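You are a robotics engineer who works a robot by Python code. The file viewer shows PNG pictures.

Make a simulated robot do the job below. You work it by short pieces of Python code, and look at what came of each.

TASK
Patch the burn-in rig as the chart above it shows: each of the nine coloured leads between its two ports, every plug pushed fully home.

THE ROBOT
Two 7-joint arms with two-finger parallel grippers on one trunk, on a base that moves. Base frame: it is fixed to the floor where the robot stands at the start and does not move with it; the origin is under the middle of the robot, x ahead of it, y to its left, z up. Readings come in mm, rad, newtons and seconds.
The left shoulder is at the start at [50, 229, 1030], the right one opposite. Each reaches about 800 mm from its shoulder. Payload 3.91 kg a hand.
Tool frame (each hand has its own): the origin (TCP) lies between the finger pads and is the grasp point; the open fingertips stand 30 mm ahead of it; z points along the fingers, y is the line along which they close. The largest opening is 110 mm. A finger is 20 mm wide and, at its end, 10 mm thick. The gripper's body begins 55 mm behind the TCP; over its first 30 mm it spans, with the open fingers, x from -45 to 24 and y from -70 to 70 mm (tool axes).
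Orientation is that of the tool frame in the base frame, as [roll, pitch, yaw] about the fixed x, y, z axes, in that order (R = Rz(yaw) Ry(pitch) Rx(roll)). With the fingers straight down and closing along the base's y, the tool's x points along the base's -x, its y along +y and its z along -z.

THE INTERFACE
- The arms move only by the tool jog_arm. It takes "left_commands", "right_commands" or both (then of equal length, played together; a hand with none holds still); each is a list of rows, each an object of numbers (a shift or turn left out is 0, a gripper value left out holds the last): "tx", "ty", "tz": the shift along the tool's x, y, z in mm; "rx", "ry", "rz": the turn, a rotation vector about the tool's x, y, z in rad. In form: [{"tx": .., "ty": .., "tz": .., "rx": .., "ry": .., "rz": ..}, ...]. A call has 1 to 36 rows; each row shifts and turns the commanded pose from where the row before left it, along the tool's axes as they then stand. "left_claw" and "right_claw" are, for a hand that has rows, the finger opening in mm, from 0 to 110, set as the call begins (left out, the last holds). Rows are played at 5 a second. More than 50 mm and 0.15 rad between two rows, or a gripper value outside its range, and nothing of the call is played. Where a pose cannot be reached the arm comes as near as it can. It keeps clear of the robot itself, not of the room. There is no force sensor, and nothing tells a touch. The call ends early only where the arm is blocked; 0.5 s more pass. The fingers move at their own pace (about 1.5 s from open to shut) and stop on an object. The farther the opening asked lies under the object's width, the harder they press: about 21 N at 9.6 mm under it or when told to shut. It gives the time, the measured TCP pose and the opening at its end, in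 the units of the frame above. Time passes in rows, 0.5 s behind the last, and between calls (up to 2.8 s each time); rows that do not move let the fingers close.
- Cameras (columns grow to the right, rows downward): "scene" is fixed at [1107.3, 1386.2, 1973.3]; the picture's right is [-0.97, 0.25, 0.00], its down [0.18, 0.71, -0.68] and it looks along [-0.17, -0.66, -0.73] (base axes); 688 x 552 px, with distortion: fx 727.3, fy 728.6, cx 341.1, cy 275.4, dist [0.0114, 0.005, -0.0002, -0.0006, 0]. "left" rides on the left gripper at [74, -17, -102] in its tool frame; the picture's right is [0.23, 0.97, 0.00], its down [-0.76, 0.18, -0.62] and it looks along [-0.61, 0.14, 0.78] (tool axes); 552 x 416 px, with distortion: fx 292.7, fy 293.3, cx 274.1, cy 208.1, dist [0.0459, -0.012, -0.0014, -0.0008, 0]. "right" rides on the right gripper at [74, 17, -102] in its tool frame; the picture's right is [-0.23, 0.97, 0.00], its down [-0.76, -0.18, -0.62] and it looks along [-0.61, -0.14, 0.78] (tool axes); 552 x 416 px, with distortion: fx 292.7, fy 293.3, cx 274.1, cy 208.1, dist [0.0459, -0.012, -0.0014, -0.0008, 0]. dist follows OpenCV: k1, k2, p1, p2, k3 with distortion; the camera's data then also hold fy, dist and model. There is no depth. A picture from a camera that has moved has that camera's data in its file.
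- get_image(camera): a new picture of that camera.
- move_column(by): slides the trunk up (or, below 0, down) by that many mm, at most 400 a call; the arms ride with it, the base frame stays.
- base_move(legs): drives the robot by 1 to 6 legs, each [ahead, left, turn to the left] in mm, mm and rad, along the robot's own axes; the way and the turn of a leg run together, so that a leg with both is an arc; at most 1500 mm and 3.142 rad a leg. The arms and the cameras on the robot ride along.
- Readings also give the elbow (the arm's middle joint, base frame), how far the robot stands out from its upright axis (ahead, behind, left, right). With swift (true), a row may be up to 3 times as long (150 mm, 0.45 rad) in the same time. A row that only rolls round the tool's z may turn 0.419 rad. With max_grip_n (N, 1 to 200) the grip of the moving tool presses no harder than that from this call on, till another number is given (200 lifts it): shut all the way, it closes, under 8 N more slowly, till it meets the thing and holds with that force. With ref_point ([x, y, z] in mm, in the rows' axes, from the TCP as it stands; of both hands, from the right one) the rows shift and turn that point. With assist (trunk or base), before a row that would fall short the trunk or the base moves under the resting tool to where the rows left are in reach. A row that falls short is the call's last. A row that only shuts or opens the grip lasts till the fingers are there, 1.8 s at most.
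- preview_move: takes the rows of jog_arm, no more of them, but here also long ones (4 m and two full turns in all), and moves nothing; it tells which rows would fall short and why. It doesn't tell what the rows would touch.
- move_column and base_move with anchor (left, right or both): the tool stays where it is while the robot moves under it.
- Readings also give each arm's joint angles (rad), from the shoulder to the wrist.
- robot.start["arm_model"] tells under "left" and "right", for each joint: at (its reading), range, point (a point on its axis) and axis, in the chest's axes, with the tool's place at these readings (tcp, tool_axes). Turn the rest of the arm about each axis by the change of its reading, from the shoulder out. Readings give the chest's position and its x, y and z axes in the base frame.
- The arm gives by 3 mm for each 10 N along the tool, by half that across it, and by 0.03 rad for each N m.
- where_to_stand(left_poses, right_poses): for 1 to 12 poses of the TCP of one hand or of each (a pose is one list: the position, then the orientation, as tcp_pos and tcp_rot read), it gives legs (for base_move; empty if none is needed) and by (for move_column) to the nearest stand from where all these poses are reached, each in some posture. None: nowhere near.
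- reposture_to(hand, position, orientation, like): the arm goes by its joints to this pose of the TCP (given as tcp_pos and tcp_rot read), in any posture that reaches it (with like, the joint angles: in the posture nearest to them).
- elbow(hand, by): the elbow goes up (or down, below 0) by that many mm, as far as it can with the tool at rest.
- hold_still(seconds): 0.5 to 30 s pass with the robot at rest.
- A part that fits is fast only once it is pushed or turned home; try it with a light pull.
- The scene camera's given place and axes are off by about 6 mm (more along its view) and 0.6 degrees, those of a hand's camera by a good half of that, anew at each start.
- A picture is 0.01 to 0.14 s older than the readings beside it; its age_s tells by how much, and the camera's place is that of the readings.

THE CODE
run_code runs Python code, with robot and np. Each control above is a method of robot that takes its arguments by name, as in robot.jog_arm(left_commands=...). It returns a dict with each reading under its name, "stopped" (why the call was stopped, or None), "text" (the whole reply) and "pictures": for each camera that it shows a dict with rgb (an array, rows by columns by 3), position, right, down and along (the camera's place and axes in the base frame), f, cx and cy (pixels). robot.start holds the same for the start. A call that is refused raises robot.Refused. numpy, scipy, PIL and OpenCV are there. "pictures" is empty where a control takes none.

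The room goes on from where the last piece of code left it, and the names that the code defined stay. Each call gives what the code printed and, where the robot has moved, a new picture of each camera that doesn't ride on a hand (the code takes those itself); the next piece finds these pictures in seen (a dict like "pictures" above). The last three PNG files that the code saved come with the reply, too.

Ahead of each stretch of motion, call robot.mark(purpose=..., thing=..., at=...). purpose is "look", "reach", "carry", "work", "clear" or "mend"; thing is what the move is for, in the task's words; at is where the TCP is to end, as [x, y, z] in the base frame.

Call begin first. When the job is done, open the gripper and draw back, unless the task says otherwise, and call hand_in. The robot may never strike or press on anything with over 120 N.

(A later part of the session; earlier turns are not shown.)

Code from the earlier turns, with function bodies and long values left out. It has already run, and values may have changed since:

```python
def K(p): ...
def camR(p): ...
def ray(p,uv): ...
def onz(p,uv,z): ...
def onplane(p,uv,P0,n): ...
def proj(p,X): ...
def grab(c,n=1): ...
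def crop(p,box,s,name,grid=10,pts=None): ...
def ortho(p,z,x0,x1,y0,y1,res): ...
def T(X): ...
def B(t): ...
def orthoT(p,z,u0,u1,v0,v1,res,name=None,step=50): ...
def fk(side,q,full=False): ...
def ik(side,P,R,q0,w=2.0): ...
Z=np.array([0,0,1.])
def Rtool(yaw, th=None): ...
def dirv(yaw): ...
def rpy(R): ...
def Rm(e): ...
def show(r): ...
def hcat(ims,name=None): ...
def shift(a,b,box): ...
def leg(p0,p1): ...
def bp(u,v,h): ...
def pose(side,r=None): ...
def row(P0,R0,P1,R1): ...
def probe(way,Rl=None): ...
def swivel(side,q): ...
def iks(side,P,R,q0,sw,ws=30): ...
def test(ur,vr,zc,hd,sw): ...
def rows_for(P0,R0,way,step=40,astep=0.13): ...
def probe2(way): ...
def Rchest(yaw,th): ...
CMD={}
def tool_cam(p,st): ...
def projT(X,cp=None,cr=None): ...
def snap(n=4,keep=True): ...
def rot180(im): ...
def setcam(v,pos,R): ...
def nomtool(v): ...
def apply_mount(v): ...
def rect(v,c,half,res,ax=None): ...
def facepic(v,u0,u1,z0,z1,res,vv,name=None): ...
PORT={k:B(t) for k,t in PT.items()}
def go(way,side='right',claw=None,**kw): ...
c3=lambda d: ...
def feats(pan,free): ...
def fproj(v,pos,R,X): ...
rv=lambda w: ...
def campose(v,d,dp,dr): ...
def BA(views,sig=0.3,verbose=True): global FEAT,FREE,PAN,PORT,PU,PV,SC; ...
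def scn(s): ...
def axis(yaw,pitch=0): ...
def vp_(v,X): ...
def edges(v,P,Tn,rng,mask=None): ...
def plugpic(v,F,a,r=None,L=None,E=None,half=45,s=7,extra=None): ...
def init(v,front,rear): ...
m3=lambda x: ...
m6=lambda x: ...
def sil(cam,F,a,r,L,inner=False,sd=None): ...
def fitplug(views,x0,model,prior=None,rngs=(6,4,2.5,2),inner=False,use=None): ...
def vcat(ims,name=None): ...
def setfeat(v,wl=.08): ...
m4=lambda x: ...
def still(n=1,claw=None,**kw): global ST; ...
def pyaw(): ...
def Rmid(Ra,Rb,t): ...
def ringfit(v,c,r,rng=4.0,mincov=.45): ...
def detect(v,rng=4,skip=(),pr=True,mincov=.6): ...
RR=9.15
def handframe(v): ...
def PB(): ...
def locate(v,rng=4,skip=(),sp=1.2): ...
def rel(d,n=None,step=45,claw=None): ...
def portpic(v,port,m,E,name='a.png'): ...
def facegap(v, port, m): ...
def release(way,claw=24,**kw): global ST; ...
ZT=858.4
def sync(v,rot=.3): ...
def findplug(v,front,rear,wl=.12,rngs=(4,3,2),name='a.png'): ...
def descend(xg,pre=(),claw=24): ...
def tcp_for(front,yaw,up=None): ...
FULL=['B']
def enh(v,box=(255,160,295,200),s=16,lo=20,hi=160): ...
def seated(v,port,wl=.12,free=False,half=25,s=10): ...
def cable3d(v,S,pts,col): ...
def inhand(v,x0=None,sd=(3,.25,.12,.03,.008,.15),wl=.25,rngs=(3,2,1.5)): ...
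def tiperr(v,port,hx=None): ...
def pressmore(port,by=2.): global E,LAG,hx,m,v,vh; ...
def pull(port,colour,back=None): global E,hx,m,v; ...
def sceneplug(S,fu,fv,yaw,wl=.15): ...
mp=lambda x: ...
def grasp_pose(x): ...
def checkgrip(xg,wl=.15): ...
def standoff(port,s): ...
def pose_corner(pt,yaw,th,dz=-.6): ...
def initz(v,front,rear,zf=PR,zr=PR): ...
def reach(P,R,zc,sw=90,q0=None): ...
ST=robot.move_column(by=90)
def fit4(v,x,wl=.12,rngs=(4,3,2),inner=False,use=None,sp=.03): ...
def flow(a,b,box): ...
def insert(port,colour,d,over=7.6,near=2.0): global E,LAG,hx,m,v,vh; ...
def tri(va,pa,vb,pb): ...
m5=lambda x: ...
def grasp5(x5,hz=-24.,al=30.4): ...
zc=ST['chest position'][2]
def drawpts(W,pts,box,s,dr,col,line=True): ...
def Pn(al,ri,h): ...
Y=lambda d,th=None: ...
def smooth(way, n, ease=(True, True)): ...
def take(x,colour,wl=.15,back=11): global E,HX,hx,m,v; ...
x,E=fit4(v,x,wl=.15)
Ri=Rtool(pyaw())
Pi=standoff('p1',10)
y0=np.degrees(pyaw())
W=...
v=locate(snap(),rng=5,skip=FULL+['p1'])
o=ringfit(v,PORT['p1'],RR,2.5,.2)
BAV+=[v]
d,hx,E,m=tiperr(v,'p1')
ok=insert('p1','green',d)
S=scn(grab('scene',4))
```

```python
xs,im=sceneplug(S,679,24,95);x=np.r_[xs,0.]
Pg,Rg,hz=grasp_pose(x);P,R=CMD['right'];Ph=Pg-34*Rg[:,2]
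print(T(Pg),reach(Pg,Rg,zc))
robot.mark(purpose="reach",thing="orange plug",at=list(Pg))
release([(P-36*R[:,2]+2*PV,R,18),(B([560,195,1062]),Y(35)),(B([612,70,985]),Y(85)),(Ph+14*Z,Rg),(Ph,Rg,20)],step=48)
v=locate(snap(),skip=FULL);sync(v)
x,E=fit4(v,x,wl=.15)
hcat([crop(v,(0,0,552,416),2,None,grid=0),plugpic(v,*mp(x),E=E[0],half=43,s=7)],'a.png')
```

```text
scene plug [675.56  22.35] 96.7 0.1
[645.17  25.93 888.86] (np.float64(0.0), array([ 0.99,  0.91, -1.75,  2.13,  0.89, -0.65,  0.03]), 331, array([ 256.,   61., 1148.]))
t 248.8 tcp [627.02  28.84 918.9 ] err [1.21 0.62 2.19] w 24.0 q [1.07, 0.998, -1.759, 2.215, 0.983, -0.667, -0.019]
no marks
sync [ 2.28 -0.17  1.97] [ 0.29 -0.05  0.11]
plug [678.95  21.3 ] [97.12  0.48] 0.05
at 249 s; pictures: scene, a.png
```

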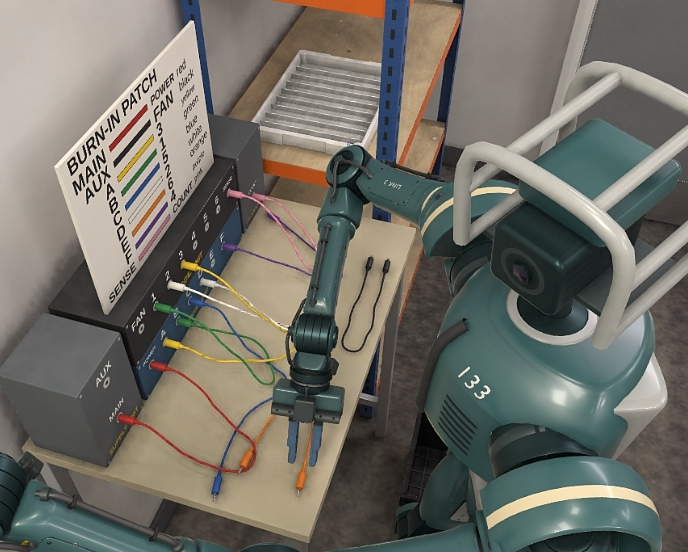

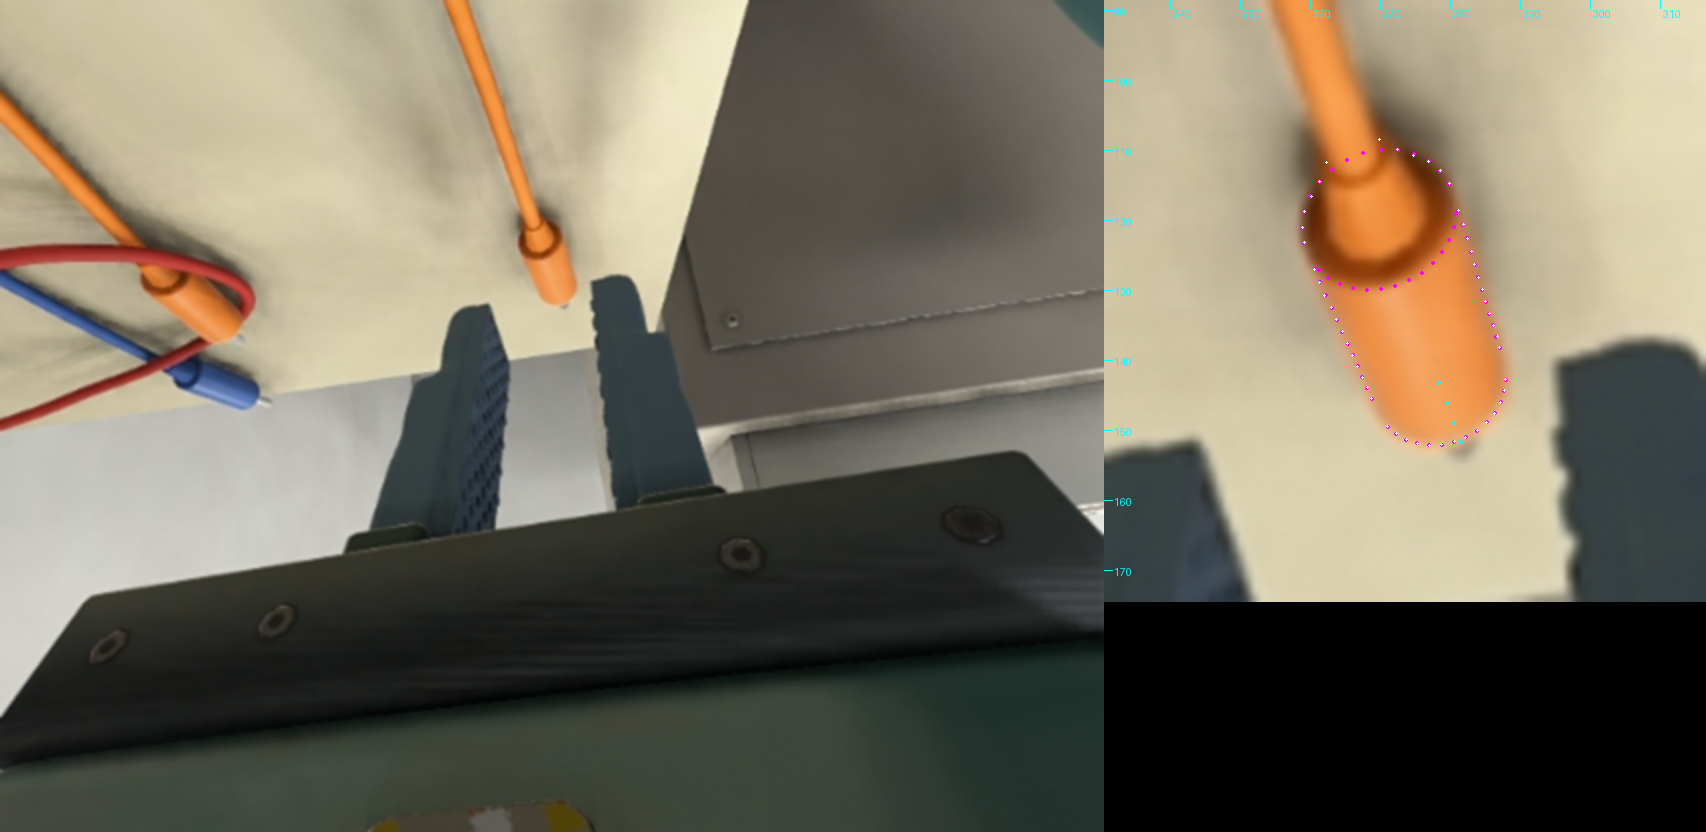

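```python
x[3]=0.
if take(x,'orange'):
    robot.mark(purpose="carry",thing="orange plug to port E",at=list(standoff('E',10)))
    go(smooth([((640,30,935),100),((560,42,1080),113),((470,38,1175),110),((385,35,1205),98)],15))
    S=scn(grab('scene',2)); orthoT(S,ZT+4,-30,780,-40,380,0.55,'b.png')
```

```text
t 249.8 tcp [646.69  24.23 889.4 ] err [-1.89 -0.87  0.54] rot err [-0.13 -0.18 -0.28] w 23.4 q [0.997, 0.899, -1.752, 2.129, 0.88, -0.651, 0.037]
no marks
plug [677.81  22.67] [96.88  0.22] 0.06
in hand [ 29.68  -0.39 -24.63] yaw,pitch [0.09 0.13] tcp z 889.2 cmd 888.9
before closing [ 30.74  -0.49 -25.16] [-0.2   0.24] 0.04
t 250.5 w 11.8 None
no marks
held [ 30.25  -0.23 -25.16] [-0.17  0.03] 0.08
len 434 max step 39.5
t 254.0 tcp [ 384.08   35.06 1203.7 ] err [-0.92  0.06 -1.3 ] rot err [0.13 0.13 0.08] w 11.8 q [1.754, 1.96, -1.326, 2.304, 2.307, -1.559, -0.904]
at 254 s; pictures: scene, c.png, b.png
```

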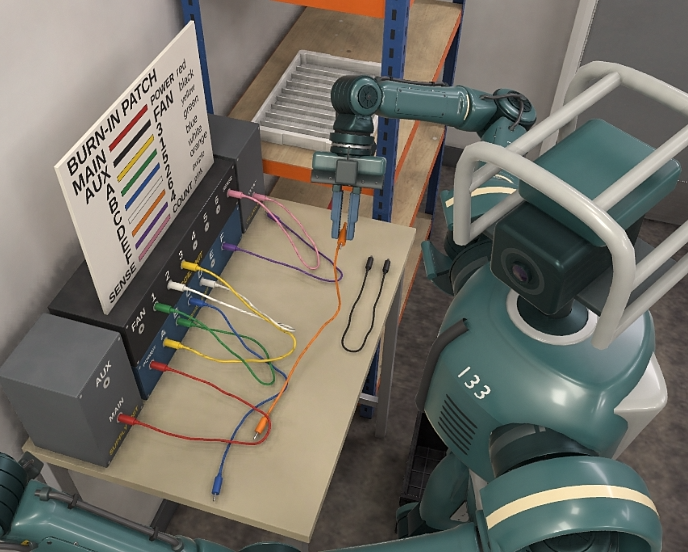

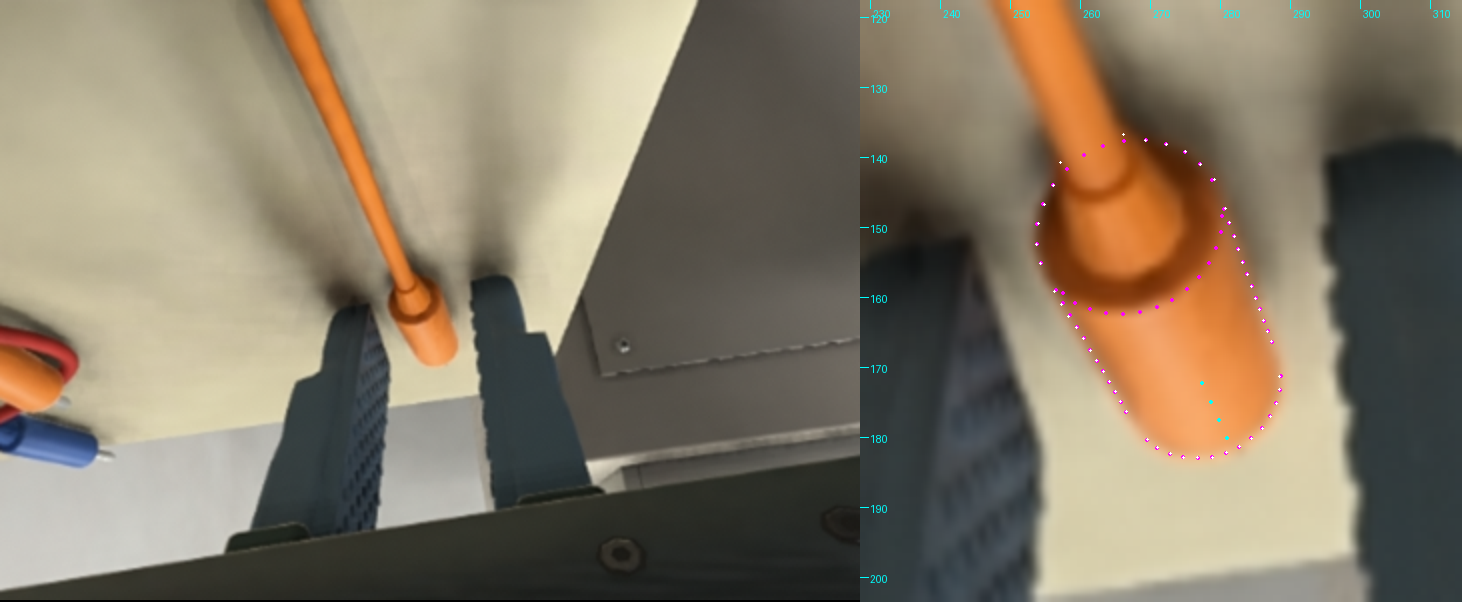

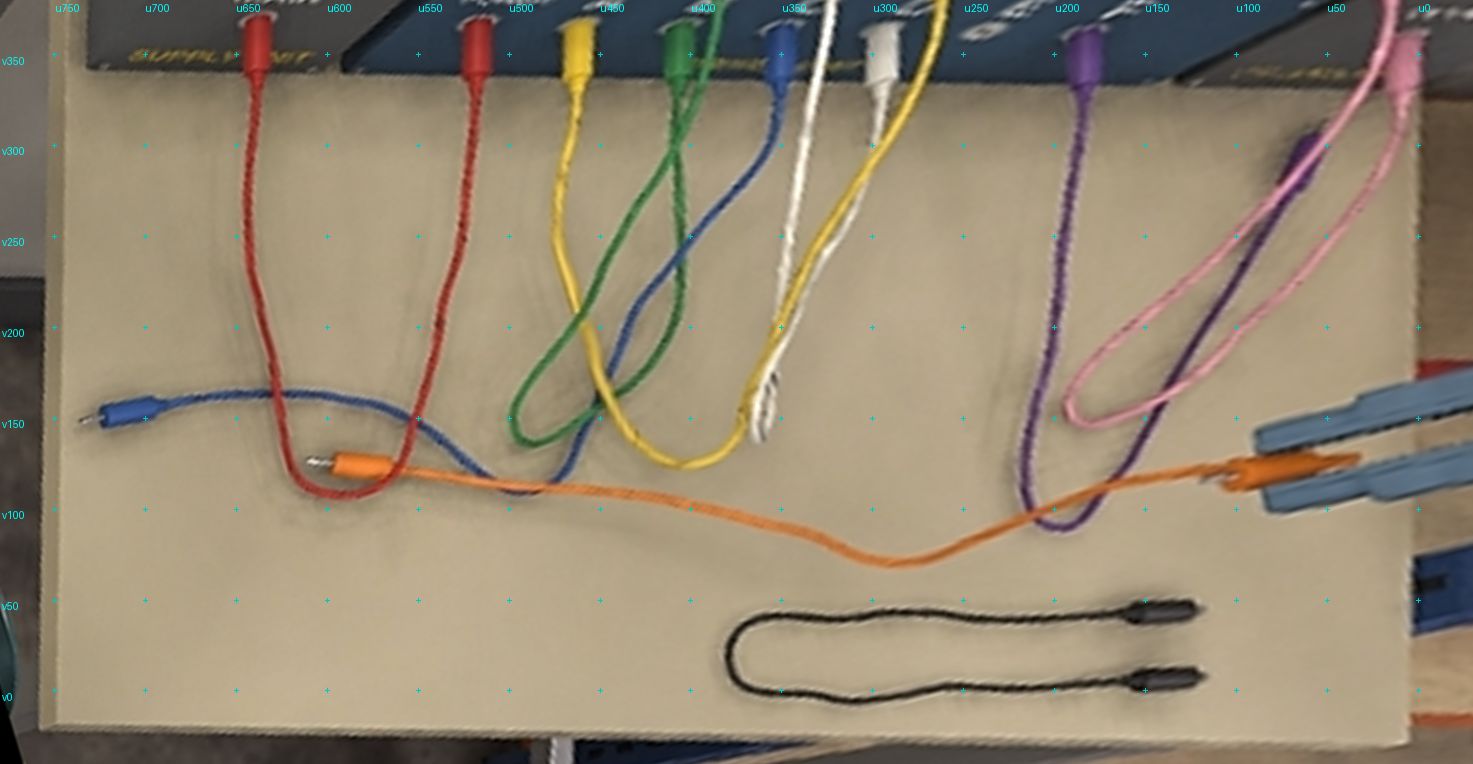

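```python
print(T(np.array(ST['right_elbow'])),reach(B([300,5,1215]),Y(90),zc,sw=80))
go(smooth([((340,12,1212),94),((295,0,1212),88)],6))
S=scn(grab('scene',2)); orthoT(S,ZT+4,-30,780,-40,380,0.55,'b.png');print(T(np.array(ST['right_elbow'])))
```

```text
[ 108.22 -173.22 1252.2 ] (np.float64(0.0), array([ 1.54,  2.28, -1.16,  2.21,  2.4 , -1.64, -1.15]), 311, array([ 122., -273., 1278.]))
len 98 max step 24.4
t 255.9 tcp [ 293.47   -0.26 1211.2 ] err [-1.53 -0.26 -0.8 ] rot err [0.07 0.1  0.08] w 11.8 q [1.791, 2.264, -1.265, 2.215, 2.334, -1.765, -1.026]
[ 118.55 -266.4  1227.6 ]
at 256 s; pictures: scene, b.png
```

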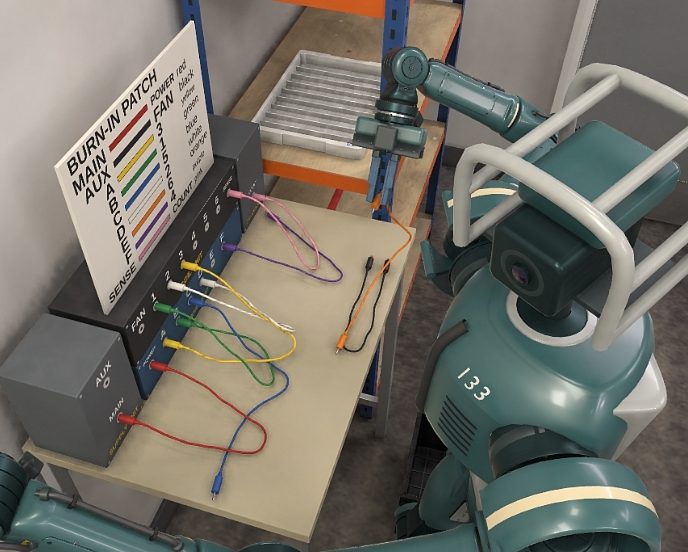

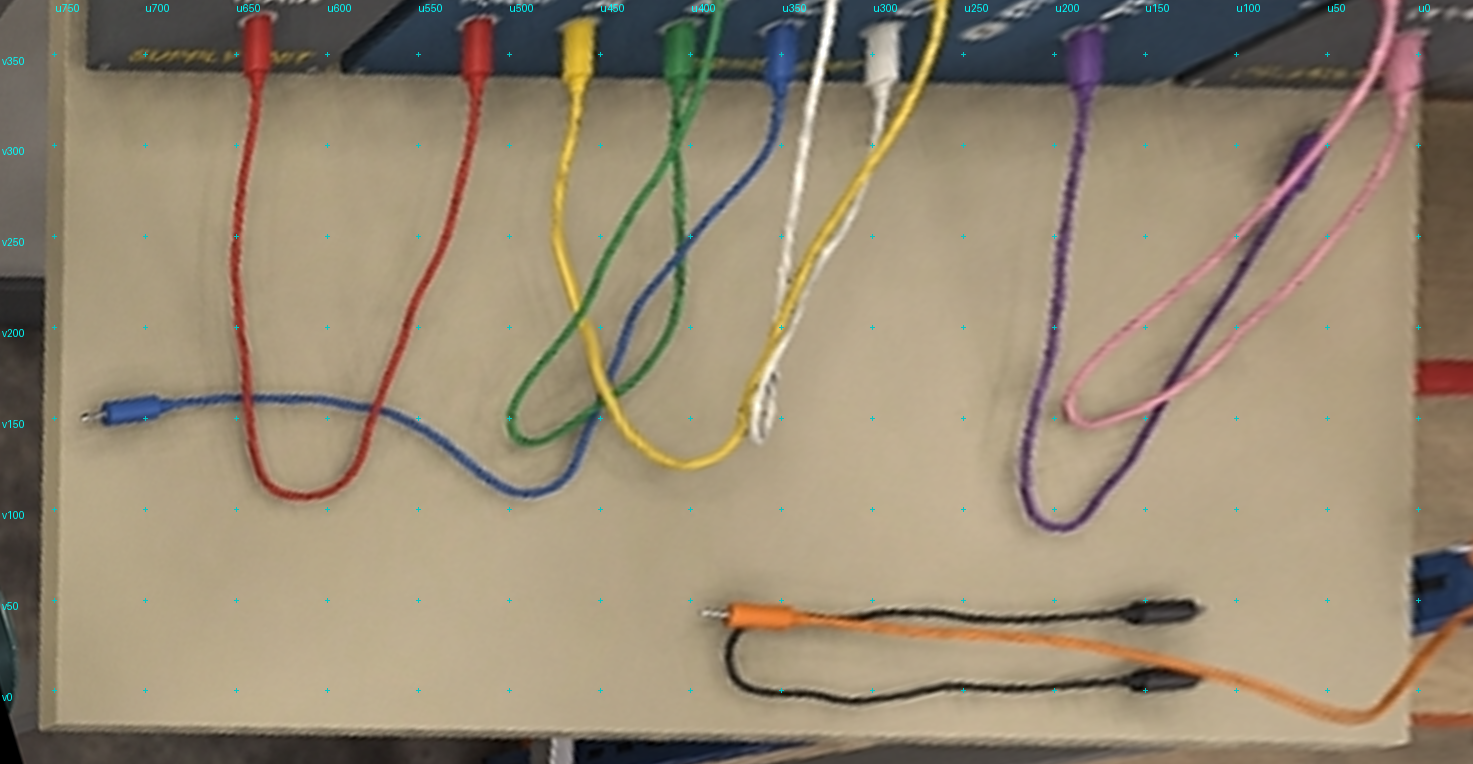

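```python
go(smooth([((308,110,1268),55),((310,228,1288),18)],11))
S=scn(grab('scene',2)); orthoT(S,ZT+4,-30,780,-40,380,0.55,'b.png')
```

```text
len 253 max step 31.7
t 260.4 tcp [ 309.76  227.89 1285.2 ] err [-0.24 -0.11 -2.8 ] rot err [ 0.12 -0.21  0.09] w 11.8 q [1.494, 1.637, -0.888, 1.941, 1.595, -1.552, 0.34]
at 261 s; pictures: scene, b.png
```

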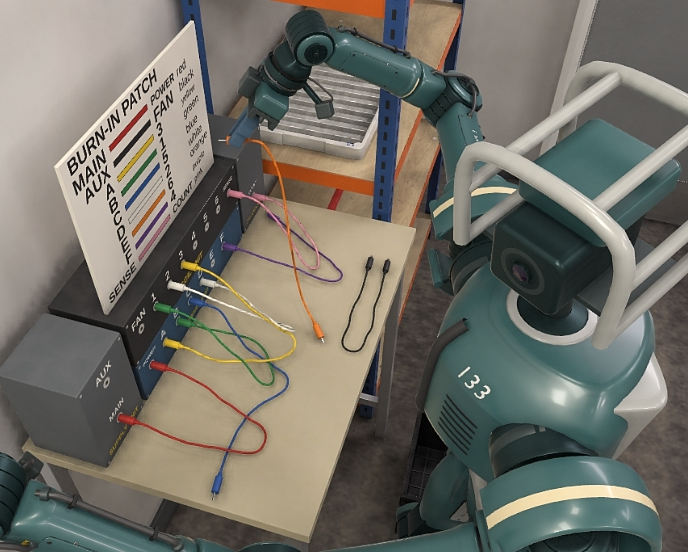

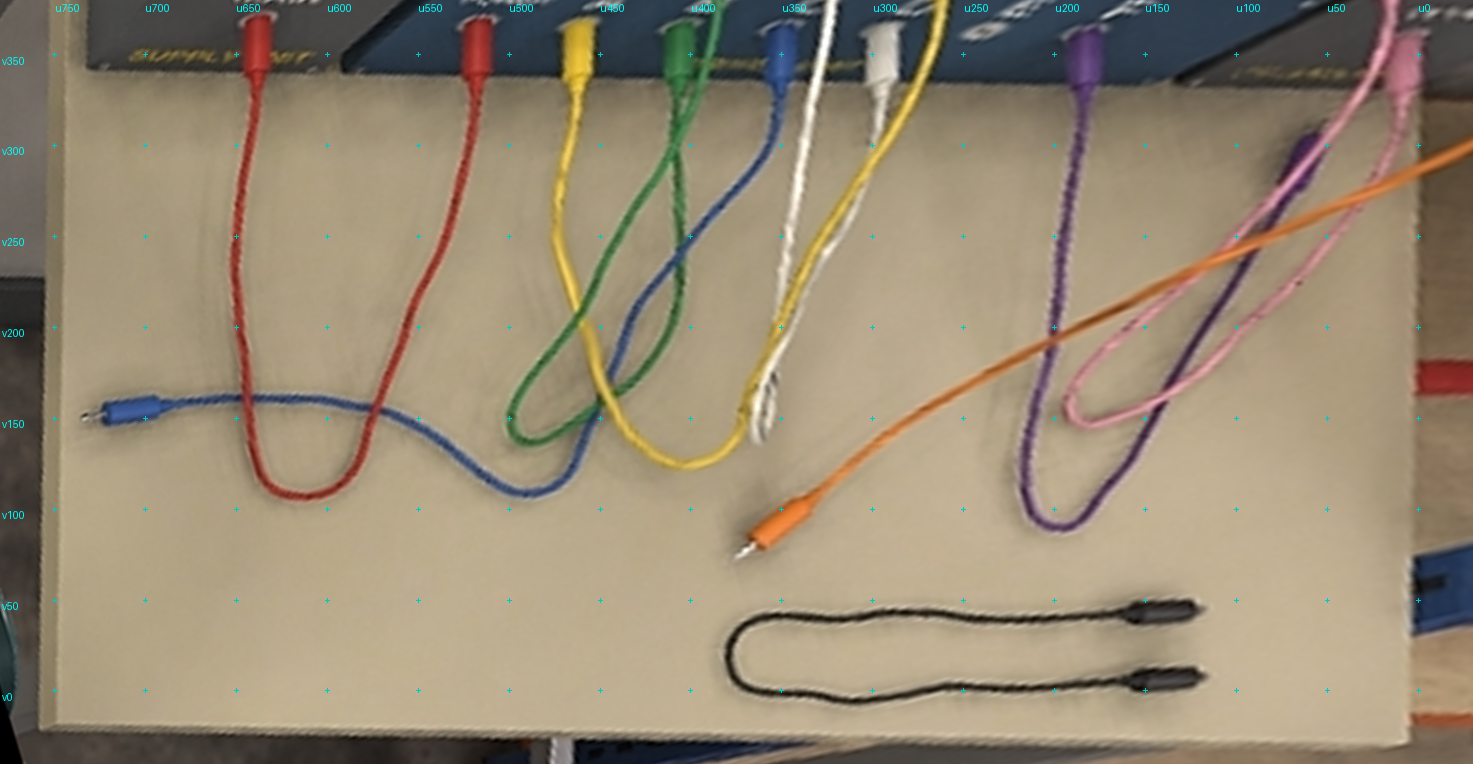

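```python
Ri=Rtool(pyaw());Pi=standoff('E',10)
go(smooth([((278,232,1180),26),((280,238,1050),24),((286,246,975),10),(tuple(T(Pi-24*PV+2*Z)),y0)],13)+[(Pi,Ri,12)])
v=locate(snap(),rng=5,skip=FULL+['E']);d,hx,E,m=tiperr(v,'E');portpic(v,'E',m,E)
o=ringfit(v,PORT['E'],RR,2.5,.2);print(None if o is None else (o[0]-vp_(v,PORT['E'])[0],o[1:]))
S=scn(grab('scene',2)); orthoT(S,ZT+4,-30,780,-40,380,0.55,'b.png')
```

```text
len 356 max step 39.6
t 265.3 tcp [285.99 281.71 943.  ] err [-1.65 -0.95 -1.12] rot err [ 0.06 -0.05  0.13] w 11.8 q [1.138, 1.504, -1.676, 1.801, 0.77, -0.665, 1.126]
marks ['drvTR', 'drvBR', 'cntBL'] rms 0.01 d [ 0.96  0.98 -0.02] [ 0.   -0.    0.04]
in hand [ 29.57  -0.14 -25.17] [0.12 0.58] 0.23 0.18 | tip-port [  0.38 -11.41  -2.01] axis deg [0.79 0.14]
(array([-0.15, -0.07]), (np.float64(9.158380568891053), np.float64(0.3541666666666667)))
at 265 s; pictures: scene, a.png, b.png
```

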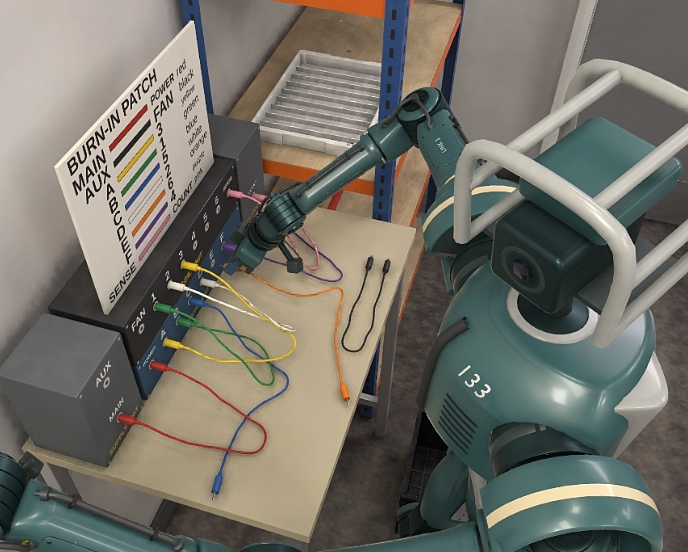

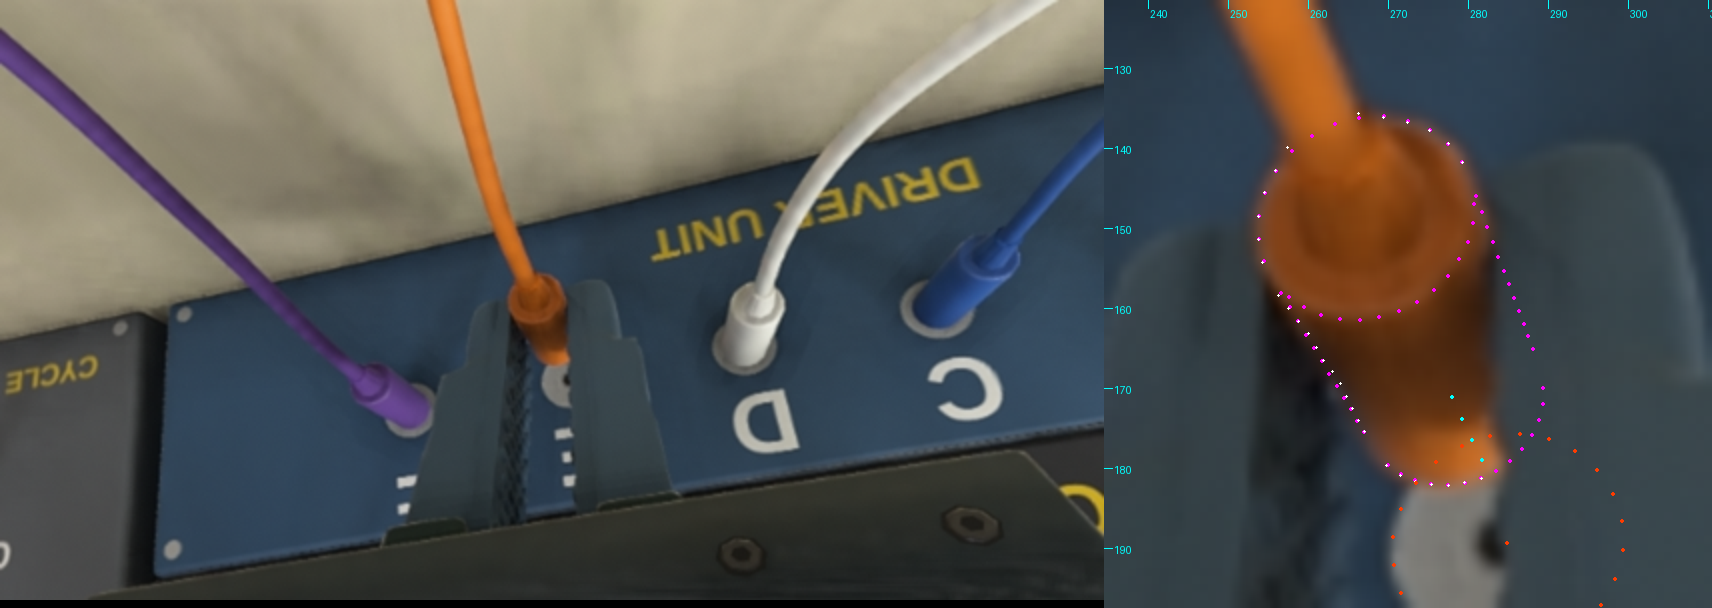

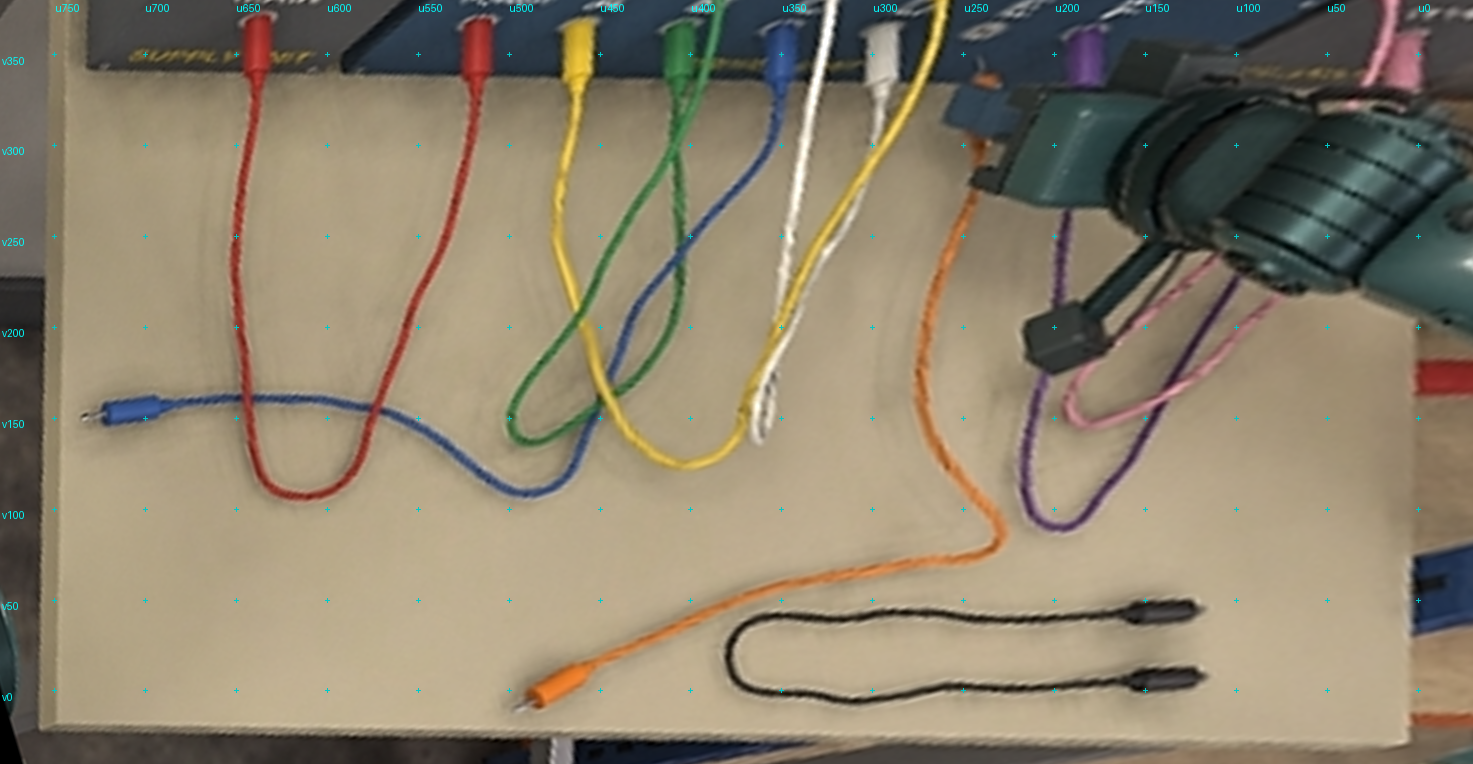

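```python
ok=insert('E','orange',d);print(ok)
if ok: print(pull('E','orange'),FULL)
S=scn(grab('scene',4)); orthoT(S,ZT+4,-30,780,-40,380,0.55,'b.png')
```

```text
t 266.0 tcp [285.7  291.03 944.4 ] err [-1.33 -1.03 -1.43] rot err [0.09 0.   0.36] w 11.8 q [1.145, 1.487, -1.667, 1.766, 0.805, -0.663, 1.089]
marks ['drvTR', 'drvBR', 'cntBL'] rms 0.05 d [0.53 0.21 0.72] [-0.01  0.06  0.01]
in hand [ 29.62  -0.1  -25.16] [0.27 0.98] 0.24 0.08 | tip-port [-0.21 -2.08 -0.82] axis deg [1.13 0.35]
t 266.9 tcp [286.01 296.92 944.2 ] err [-1.01 -3.21 -2.15] rot err [0.2  0.27 0.21] w 11.8 q [1.15, 1.47, -1.66, 1.74, 0.836, -0.668, 1.058]
marks ['drvTR', 'drvBR', 'cntBL'] rms 0.01 d [ 1.02  0.84 -0.33] [0.02 0.01 0.03]
in hand [ 29.56  -0.11 -25.16] [0.17 0.8 ] 0.25 0.09 | tip-port [ 0.55  4.06 -0.26] axis deg [ 1.   -0.06]
t 268.1 tcp [284.97 306.93 943.7 ] err [-1.83 -8.31 -2.65] rot err [0.56 0.66 0.34] w 11.8 q [1.157, 1.438, -1.653, 1.688, 0.888, -0.672, 1.005]
marks ['drvTR', 'drvBR', 'cntBL'] rms 0.03 d [ 0.07  0.04 -0.87] [ 0.02 -0.06  0.01]
in hand [ 29.51  -0.07 -25.16] [1.08 0.9 ] 0.25 0.1 | tip-port [ 0.66 14.   -0.15] axis deg [1.04 0.29]
gap -0.03 side 0.47 range bias -0.52
lag 7.1
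True
in hand [ 29.5   -0.07 -25.16] [1.06 0.82] 0.25 0.1 | tip-port [ 0.62 14.   -0.16] axis deg [0.97 0.27]
t 268.6 tcp [285.12 306.6  943.3 ] err [-1.81  0.26 -3.05] rot err [-0.01  0.13  0.08] w 11.8 q [1.148, 1.449, -1.649, 1.707, 0.848, -0.665, 1.042]
marks ['drvTR', 'drvBR', 'cntBL'] rms 0.02 d [ 0.83 -0.1  -0.67] [0.03 0.   0.01]
in hand [ 29.54  -0.09 -25.16] [1.13 0.77] 0.25 0.07 | tip-port [ 0.65 14.15 -0.15] axis deg [0.81 1.1 ]
plug moved 0.15 cmd-actual [-0.62 -1.19  2.97]
True ['B', 'COUNT', 'F', 'SENSE', 'D', 'A', 'C', 'p3', 'p2', 'MAIN', 'POWER', 'p1', 'E']
at 269 s; pictures: scene, a.png, b.png
```

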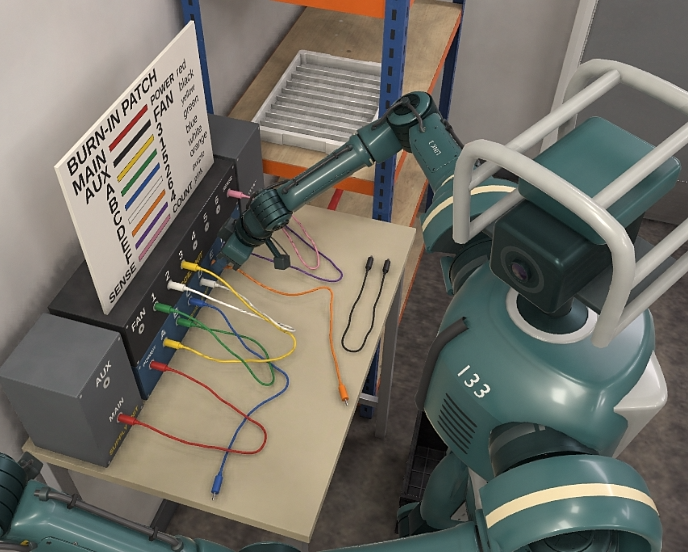

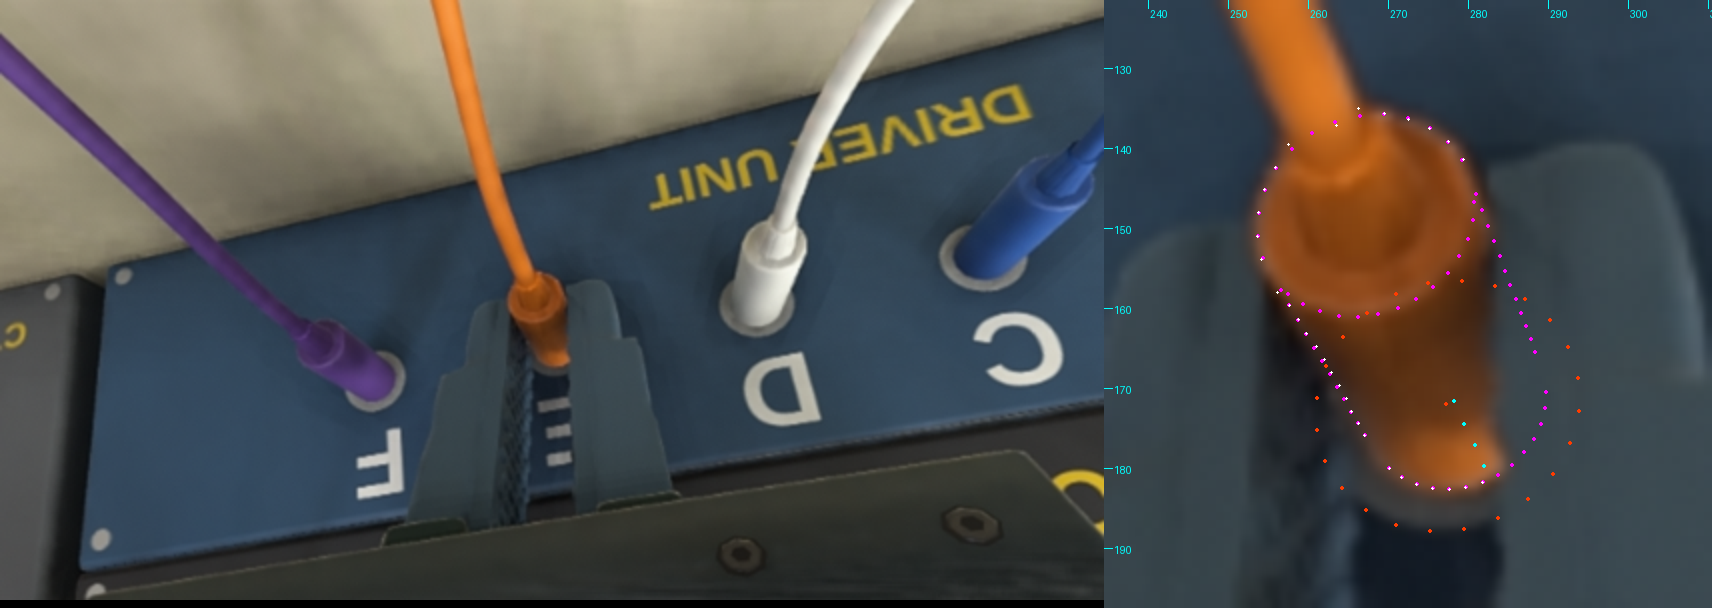

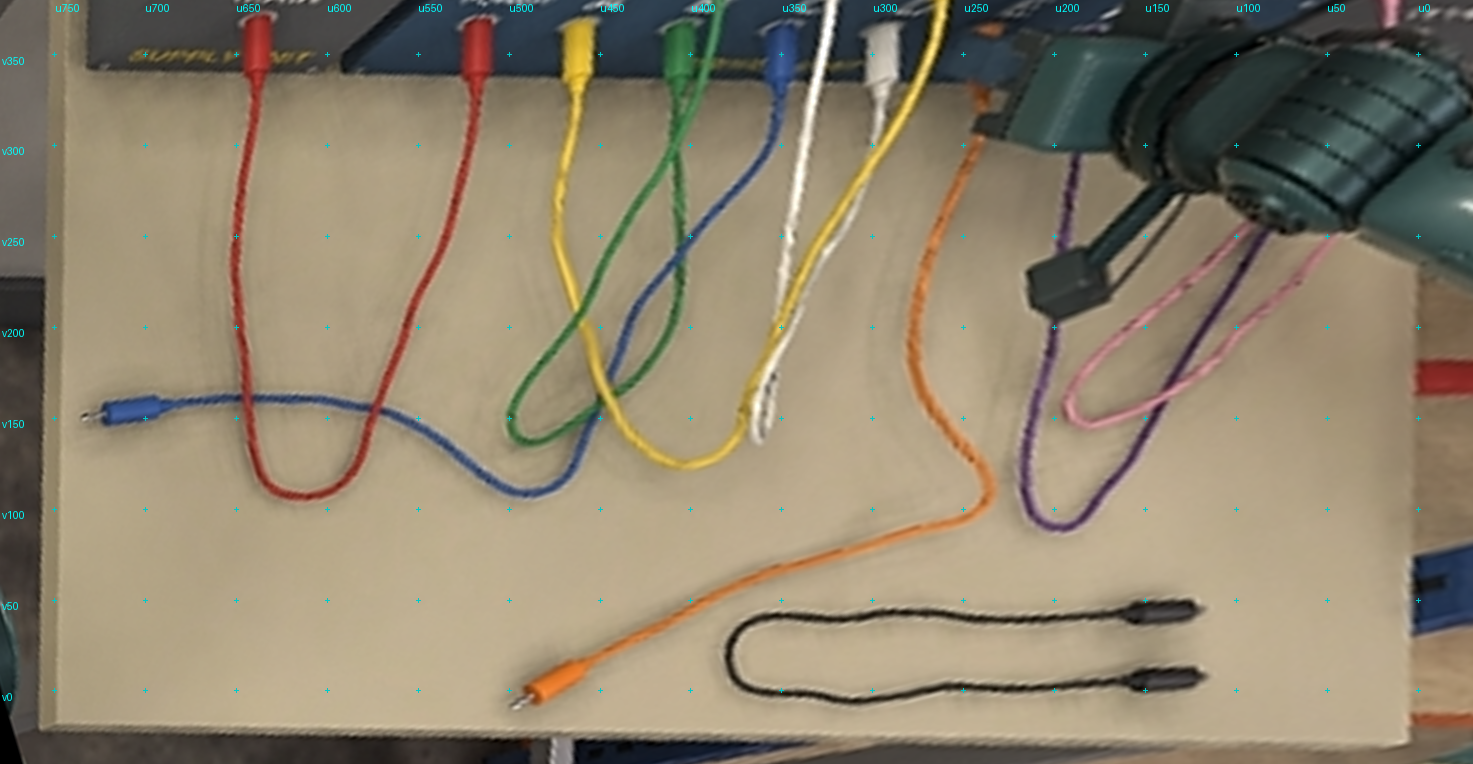

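```python
xs,im=sceneplug(S,490,-3,120);x=np.r_[xs,0.]
Pg,Rg,hz=grasp_pose(x);P,R=CMD['right'];Ph=Pg-34*Rg[:,2]
print(T(Pg),reach(Pg,Rg,zc))
robot.mark(purpose="reach",thing="orange plug",at=list(Pg))
release([(P-36*R[:,2]+2*PV,R,18),(B([298,200,1005]),Y(22)),(B([350,95,1000]),Y(68)),(B([425,38,955]),Y(112)),(Ph,Rg,25)],step=48)
v=locate(snap(),skip=FULL);sync(v)
x,E=fit4(v,x,wl=.15)
hcat([crop(v,(0,0,552,416),2,None,grid=0),plugpic(v,*mp(x),E=E[0],half=43,s=7)],'a.png')
```

```text
scene plug [487.25  -1.67] 120.4 0.09
[460.86  13.82 888.86] (np.float64(0.0), array([-0.32,  1.21, -0.3 ,  2.12,  1.55, -1.05, -1.37]), 334, array([ 140.,  -98., 1148.]))
t 273.9 tcp [443.1   23.34 914.5 ] err [-0.94 -0.35 -2.21] w 23.7 q [1.101, 1.511, -1.841, 2.135, 1.85, -0.766, -1.489]
no marks
sync [-0.88 -0.15 -1.53] [-0.05  0.12 -0.07]
plug [489.77  -3.92] [120.27   0.91] 0.15
at 274 s; pictures: scene, a.png
```

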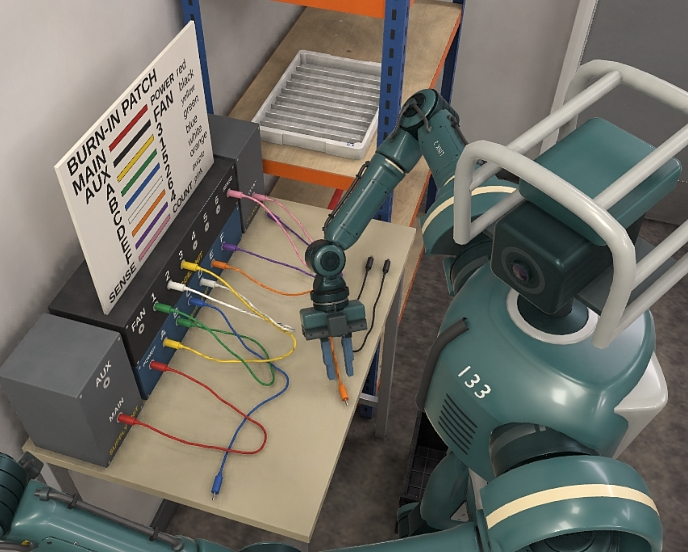

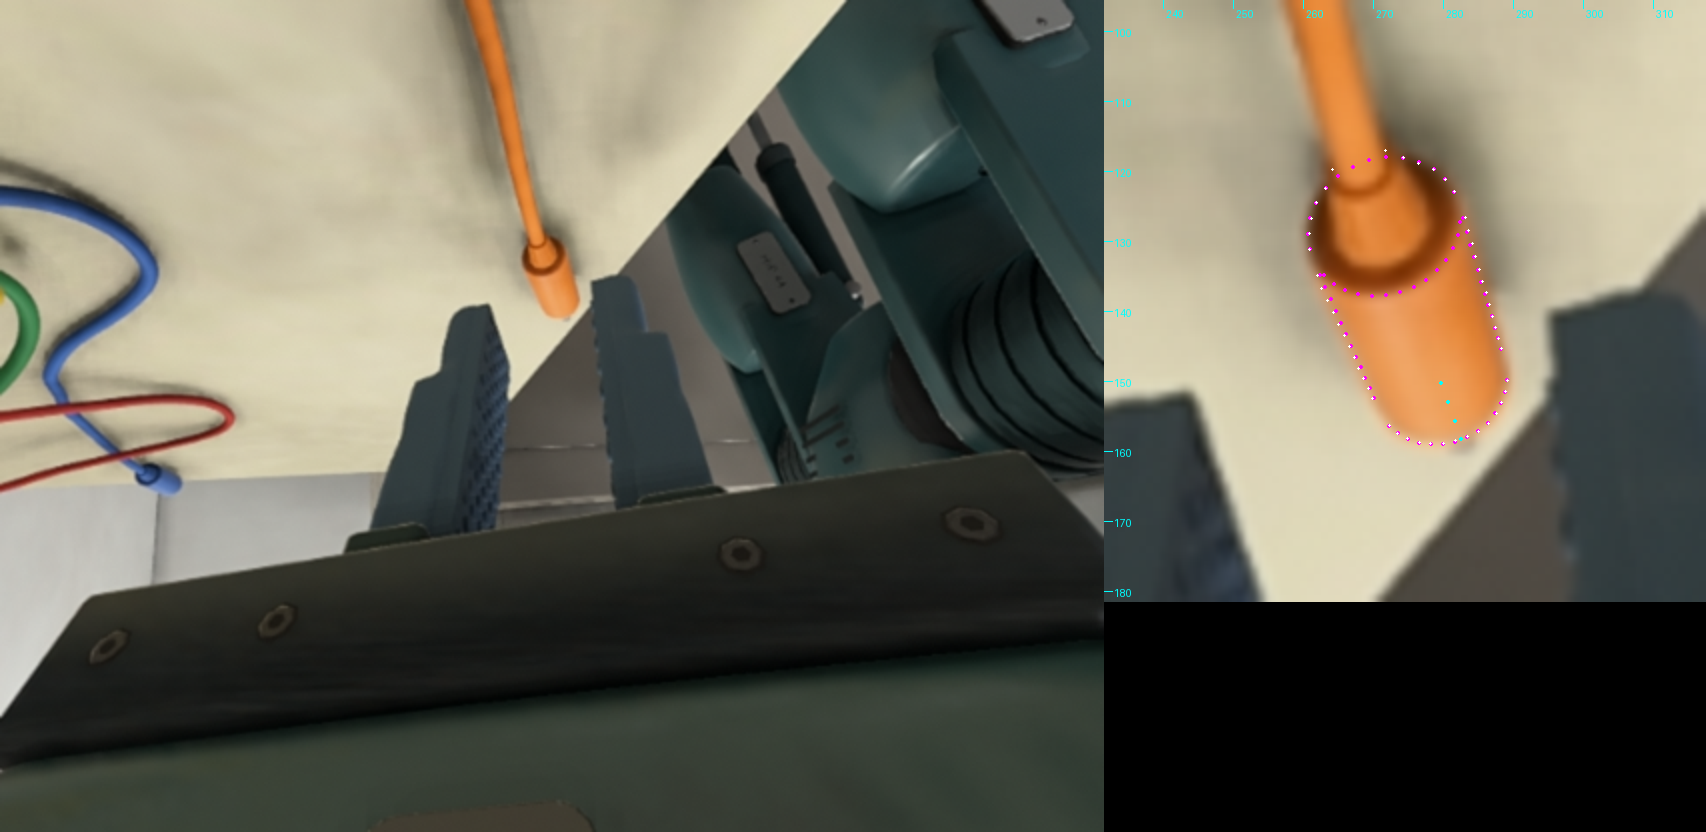

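```python
x[3]=0.
if take(x,'orange'):
    Ri=Rtool(pyaw());Pi=standoff('p6',10)
    robot.mark(purpose="carry",thing="orange plug to port 6",at=list(Pi))
    go(smooth([((456,20,925),116),((400,85,1020),78),((310,170,1062),38),((248,232,1050),8),(tuple(T(Pi-24*PV)),y0)],15)+[(Pi,Ri,12)])
    v=locate(snap(),rng=5,skip=FULL+['p6']);d,hx,E,m=tiperr(v,'p6');portpic(v,'p6',m,E)
    o=ringfit(v,PORT['p6'],RR,2.5,.2);print(None if o is None else (o[0]-vp_(v,PORT['p6'])[0],o[1:]))
    S=scn(grab('scene',2)); orthoT(S,ZT+4,-30,780,-40,380,0.55,'b.png')
```

```text
t 274.8 tcp [463.28  10.92 891.3 ] err [-0.05 -0.59  2.44] rot err [-0.05 -0.17  0.15] w 23.8 q [1.051, 1.419, -1.871, 2.121, 1.761, -0.672, -1.403]
no marks
plug [490.26  -3.56] [120.84   1.65] 0.22
in hand [ 30.47   0.26 -25.27] yaw,pitch [0.52 1.55] tcp z 890.5 cmd 888.9
before closing [ 29.67   0.27 -25.16] [-0.21  0.15] 0.06
t 275.6 w 11.5 None
no marks
held [ 29.62  -0.24 -25.16] [-0.05  0.12] 0.06
len 446 max step 40.5
t 281.3 tcp [ 235.98  283.03 1044.2 ] err [1.29 0.52 0.1 ] rot err [ 0.06 -0.32  0.17] w 11.5 q [1.285, 1.7, -1.531, 1.84, 1.155, -0.808, 0.691]
marks ['p4', 'p5', 'coilBR', 'drvTR', 'drvBR', 'cntBL', 'cntTL'] rms 0.68 d [-0.34 -0.44 -0.82] [-0.01 -0.03 -0.14]
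in hand [ 29.24  -0.22 -25.16] [0.52 0.11] 0.27 0.12 | tip-port [ 2.85 -8.26  0.24] axis deg [0.14 0.89]
(array([ 0.08, -0.17]), (np.float64(9.127902001127584), np.float64(0.3333333333333333)))
at 282 s; pictures: scene, c.png, a.png, b.png
```

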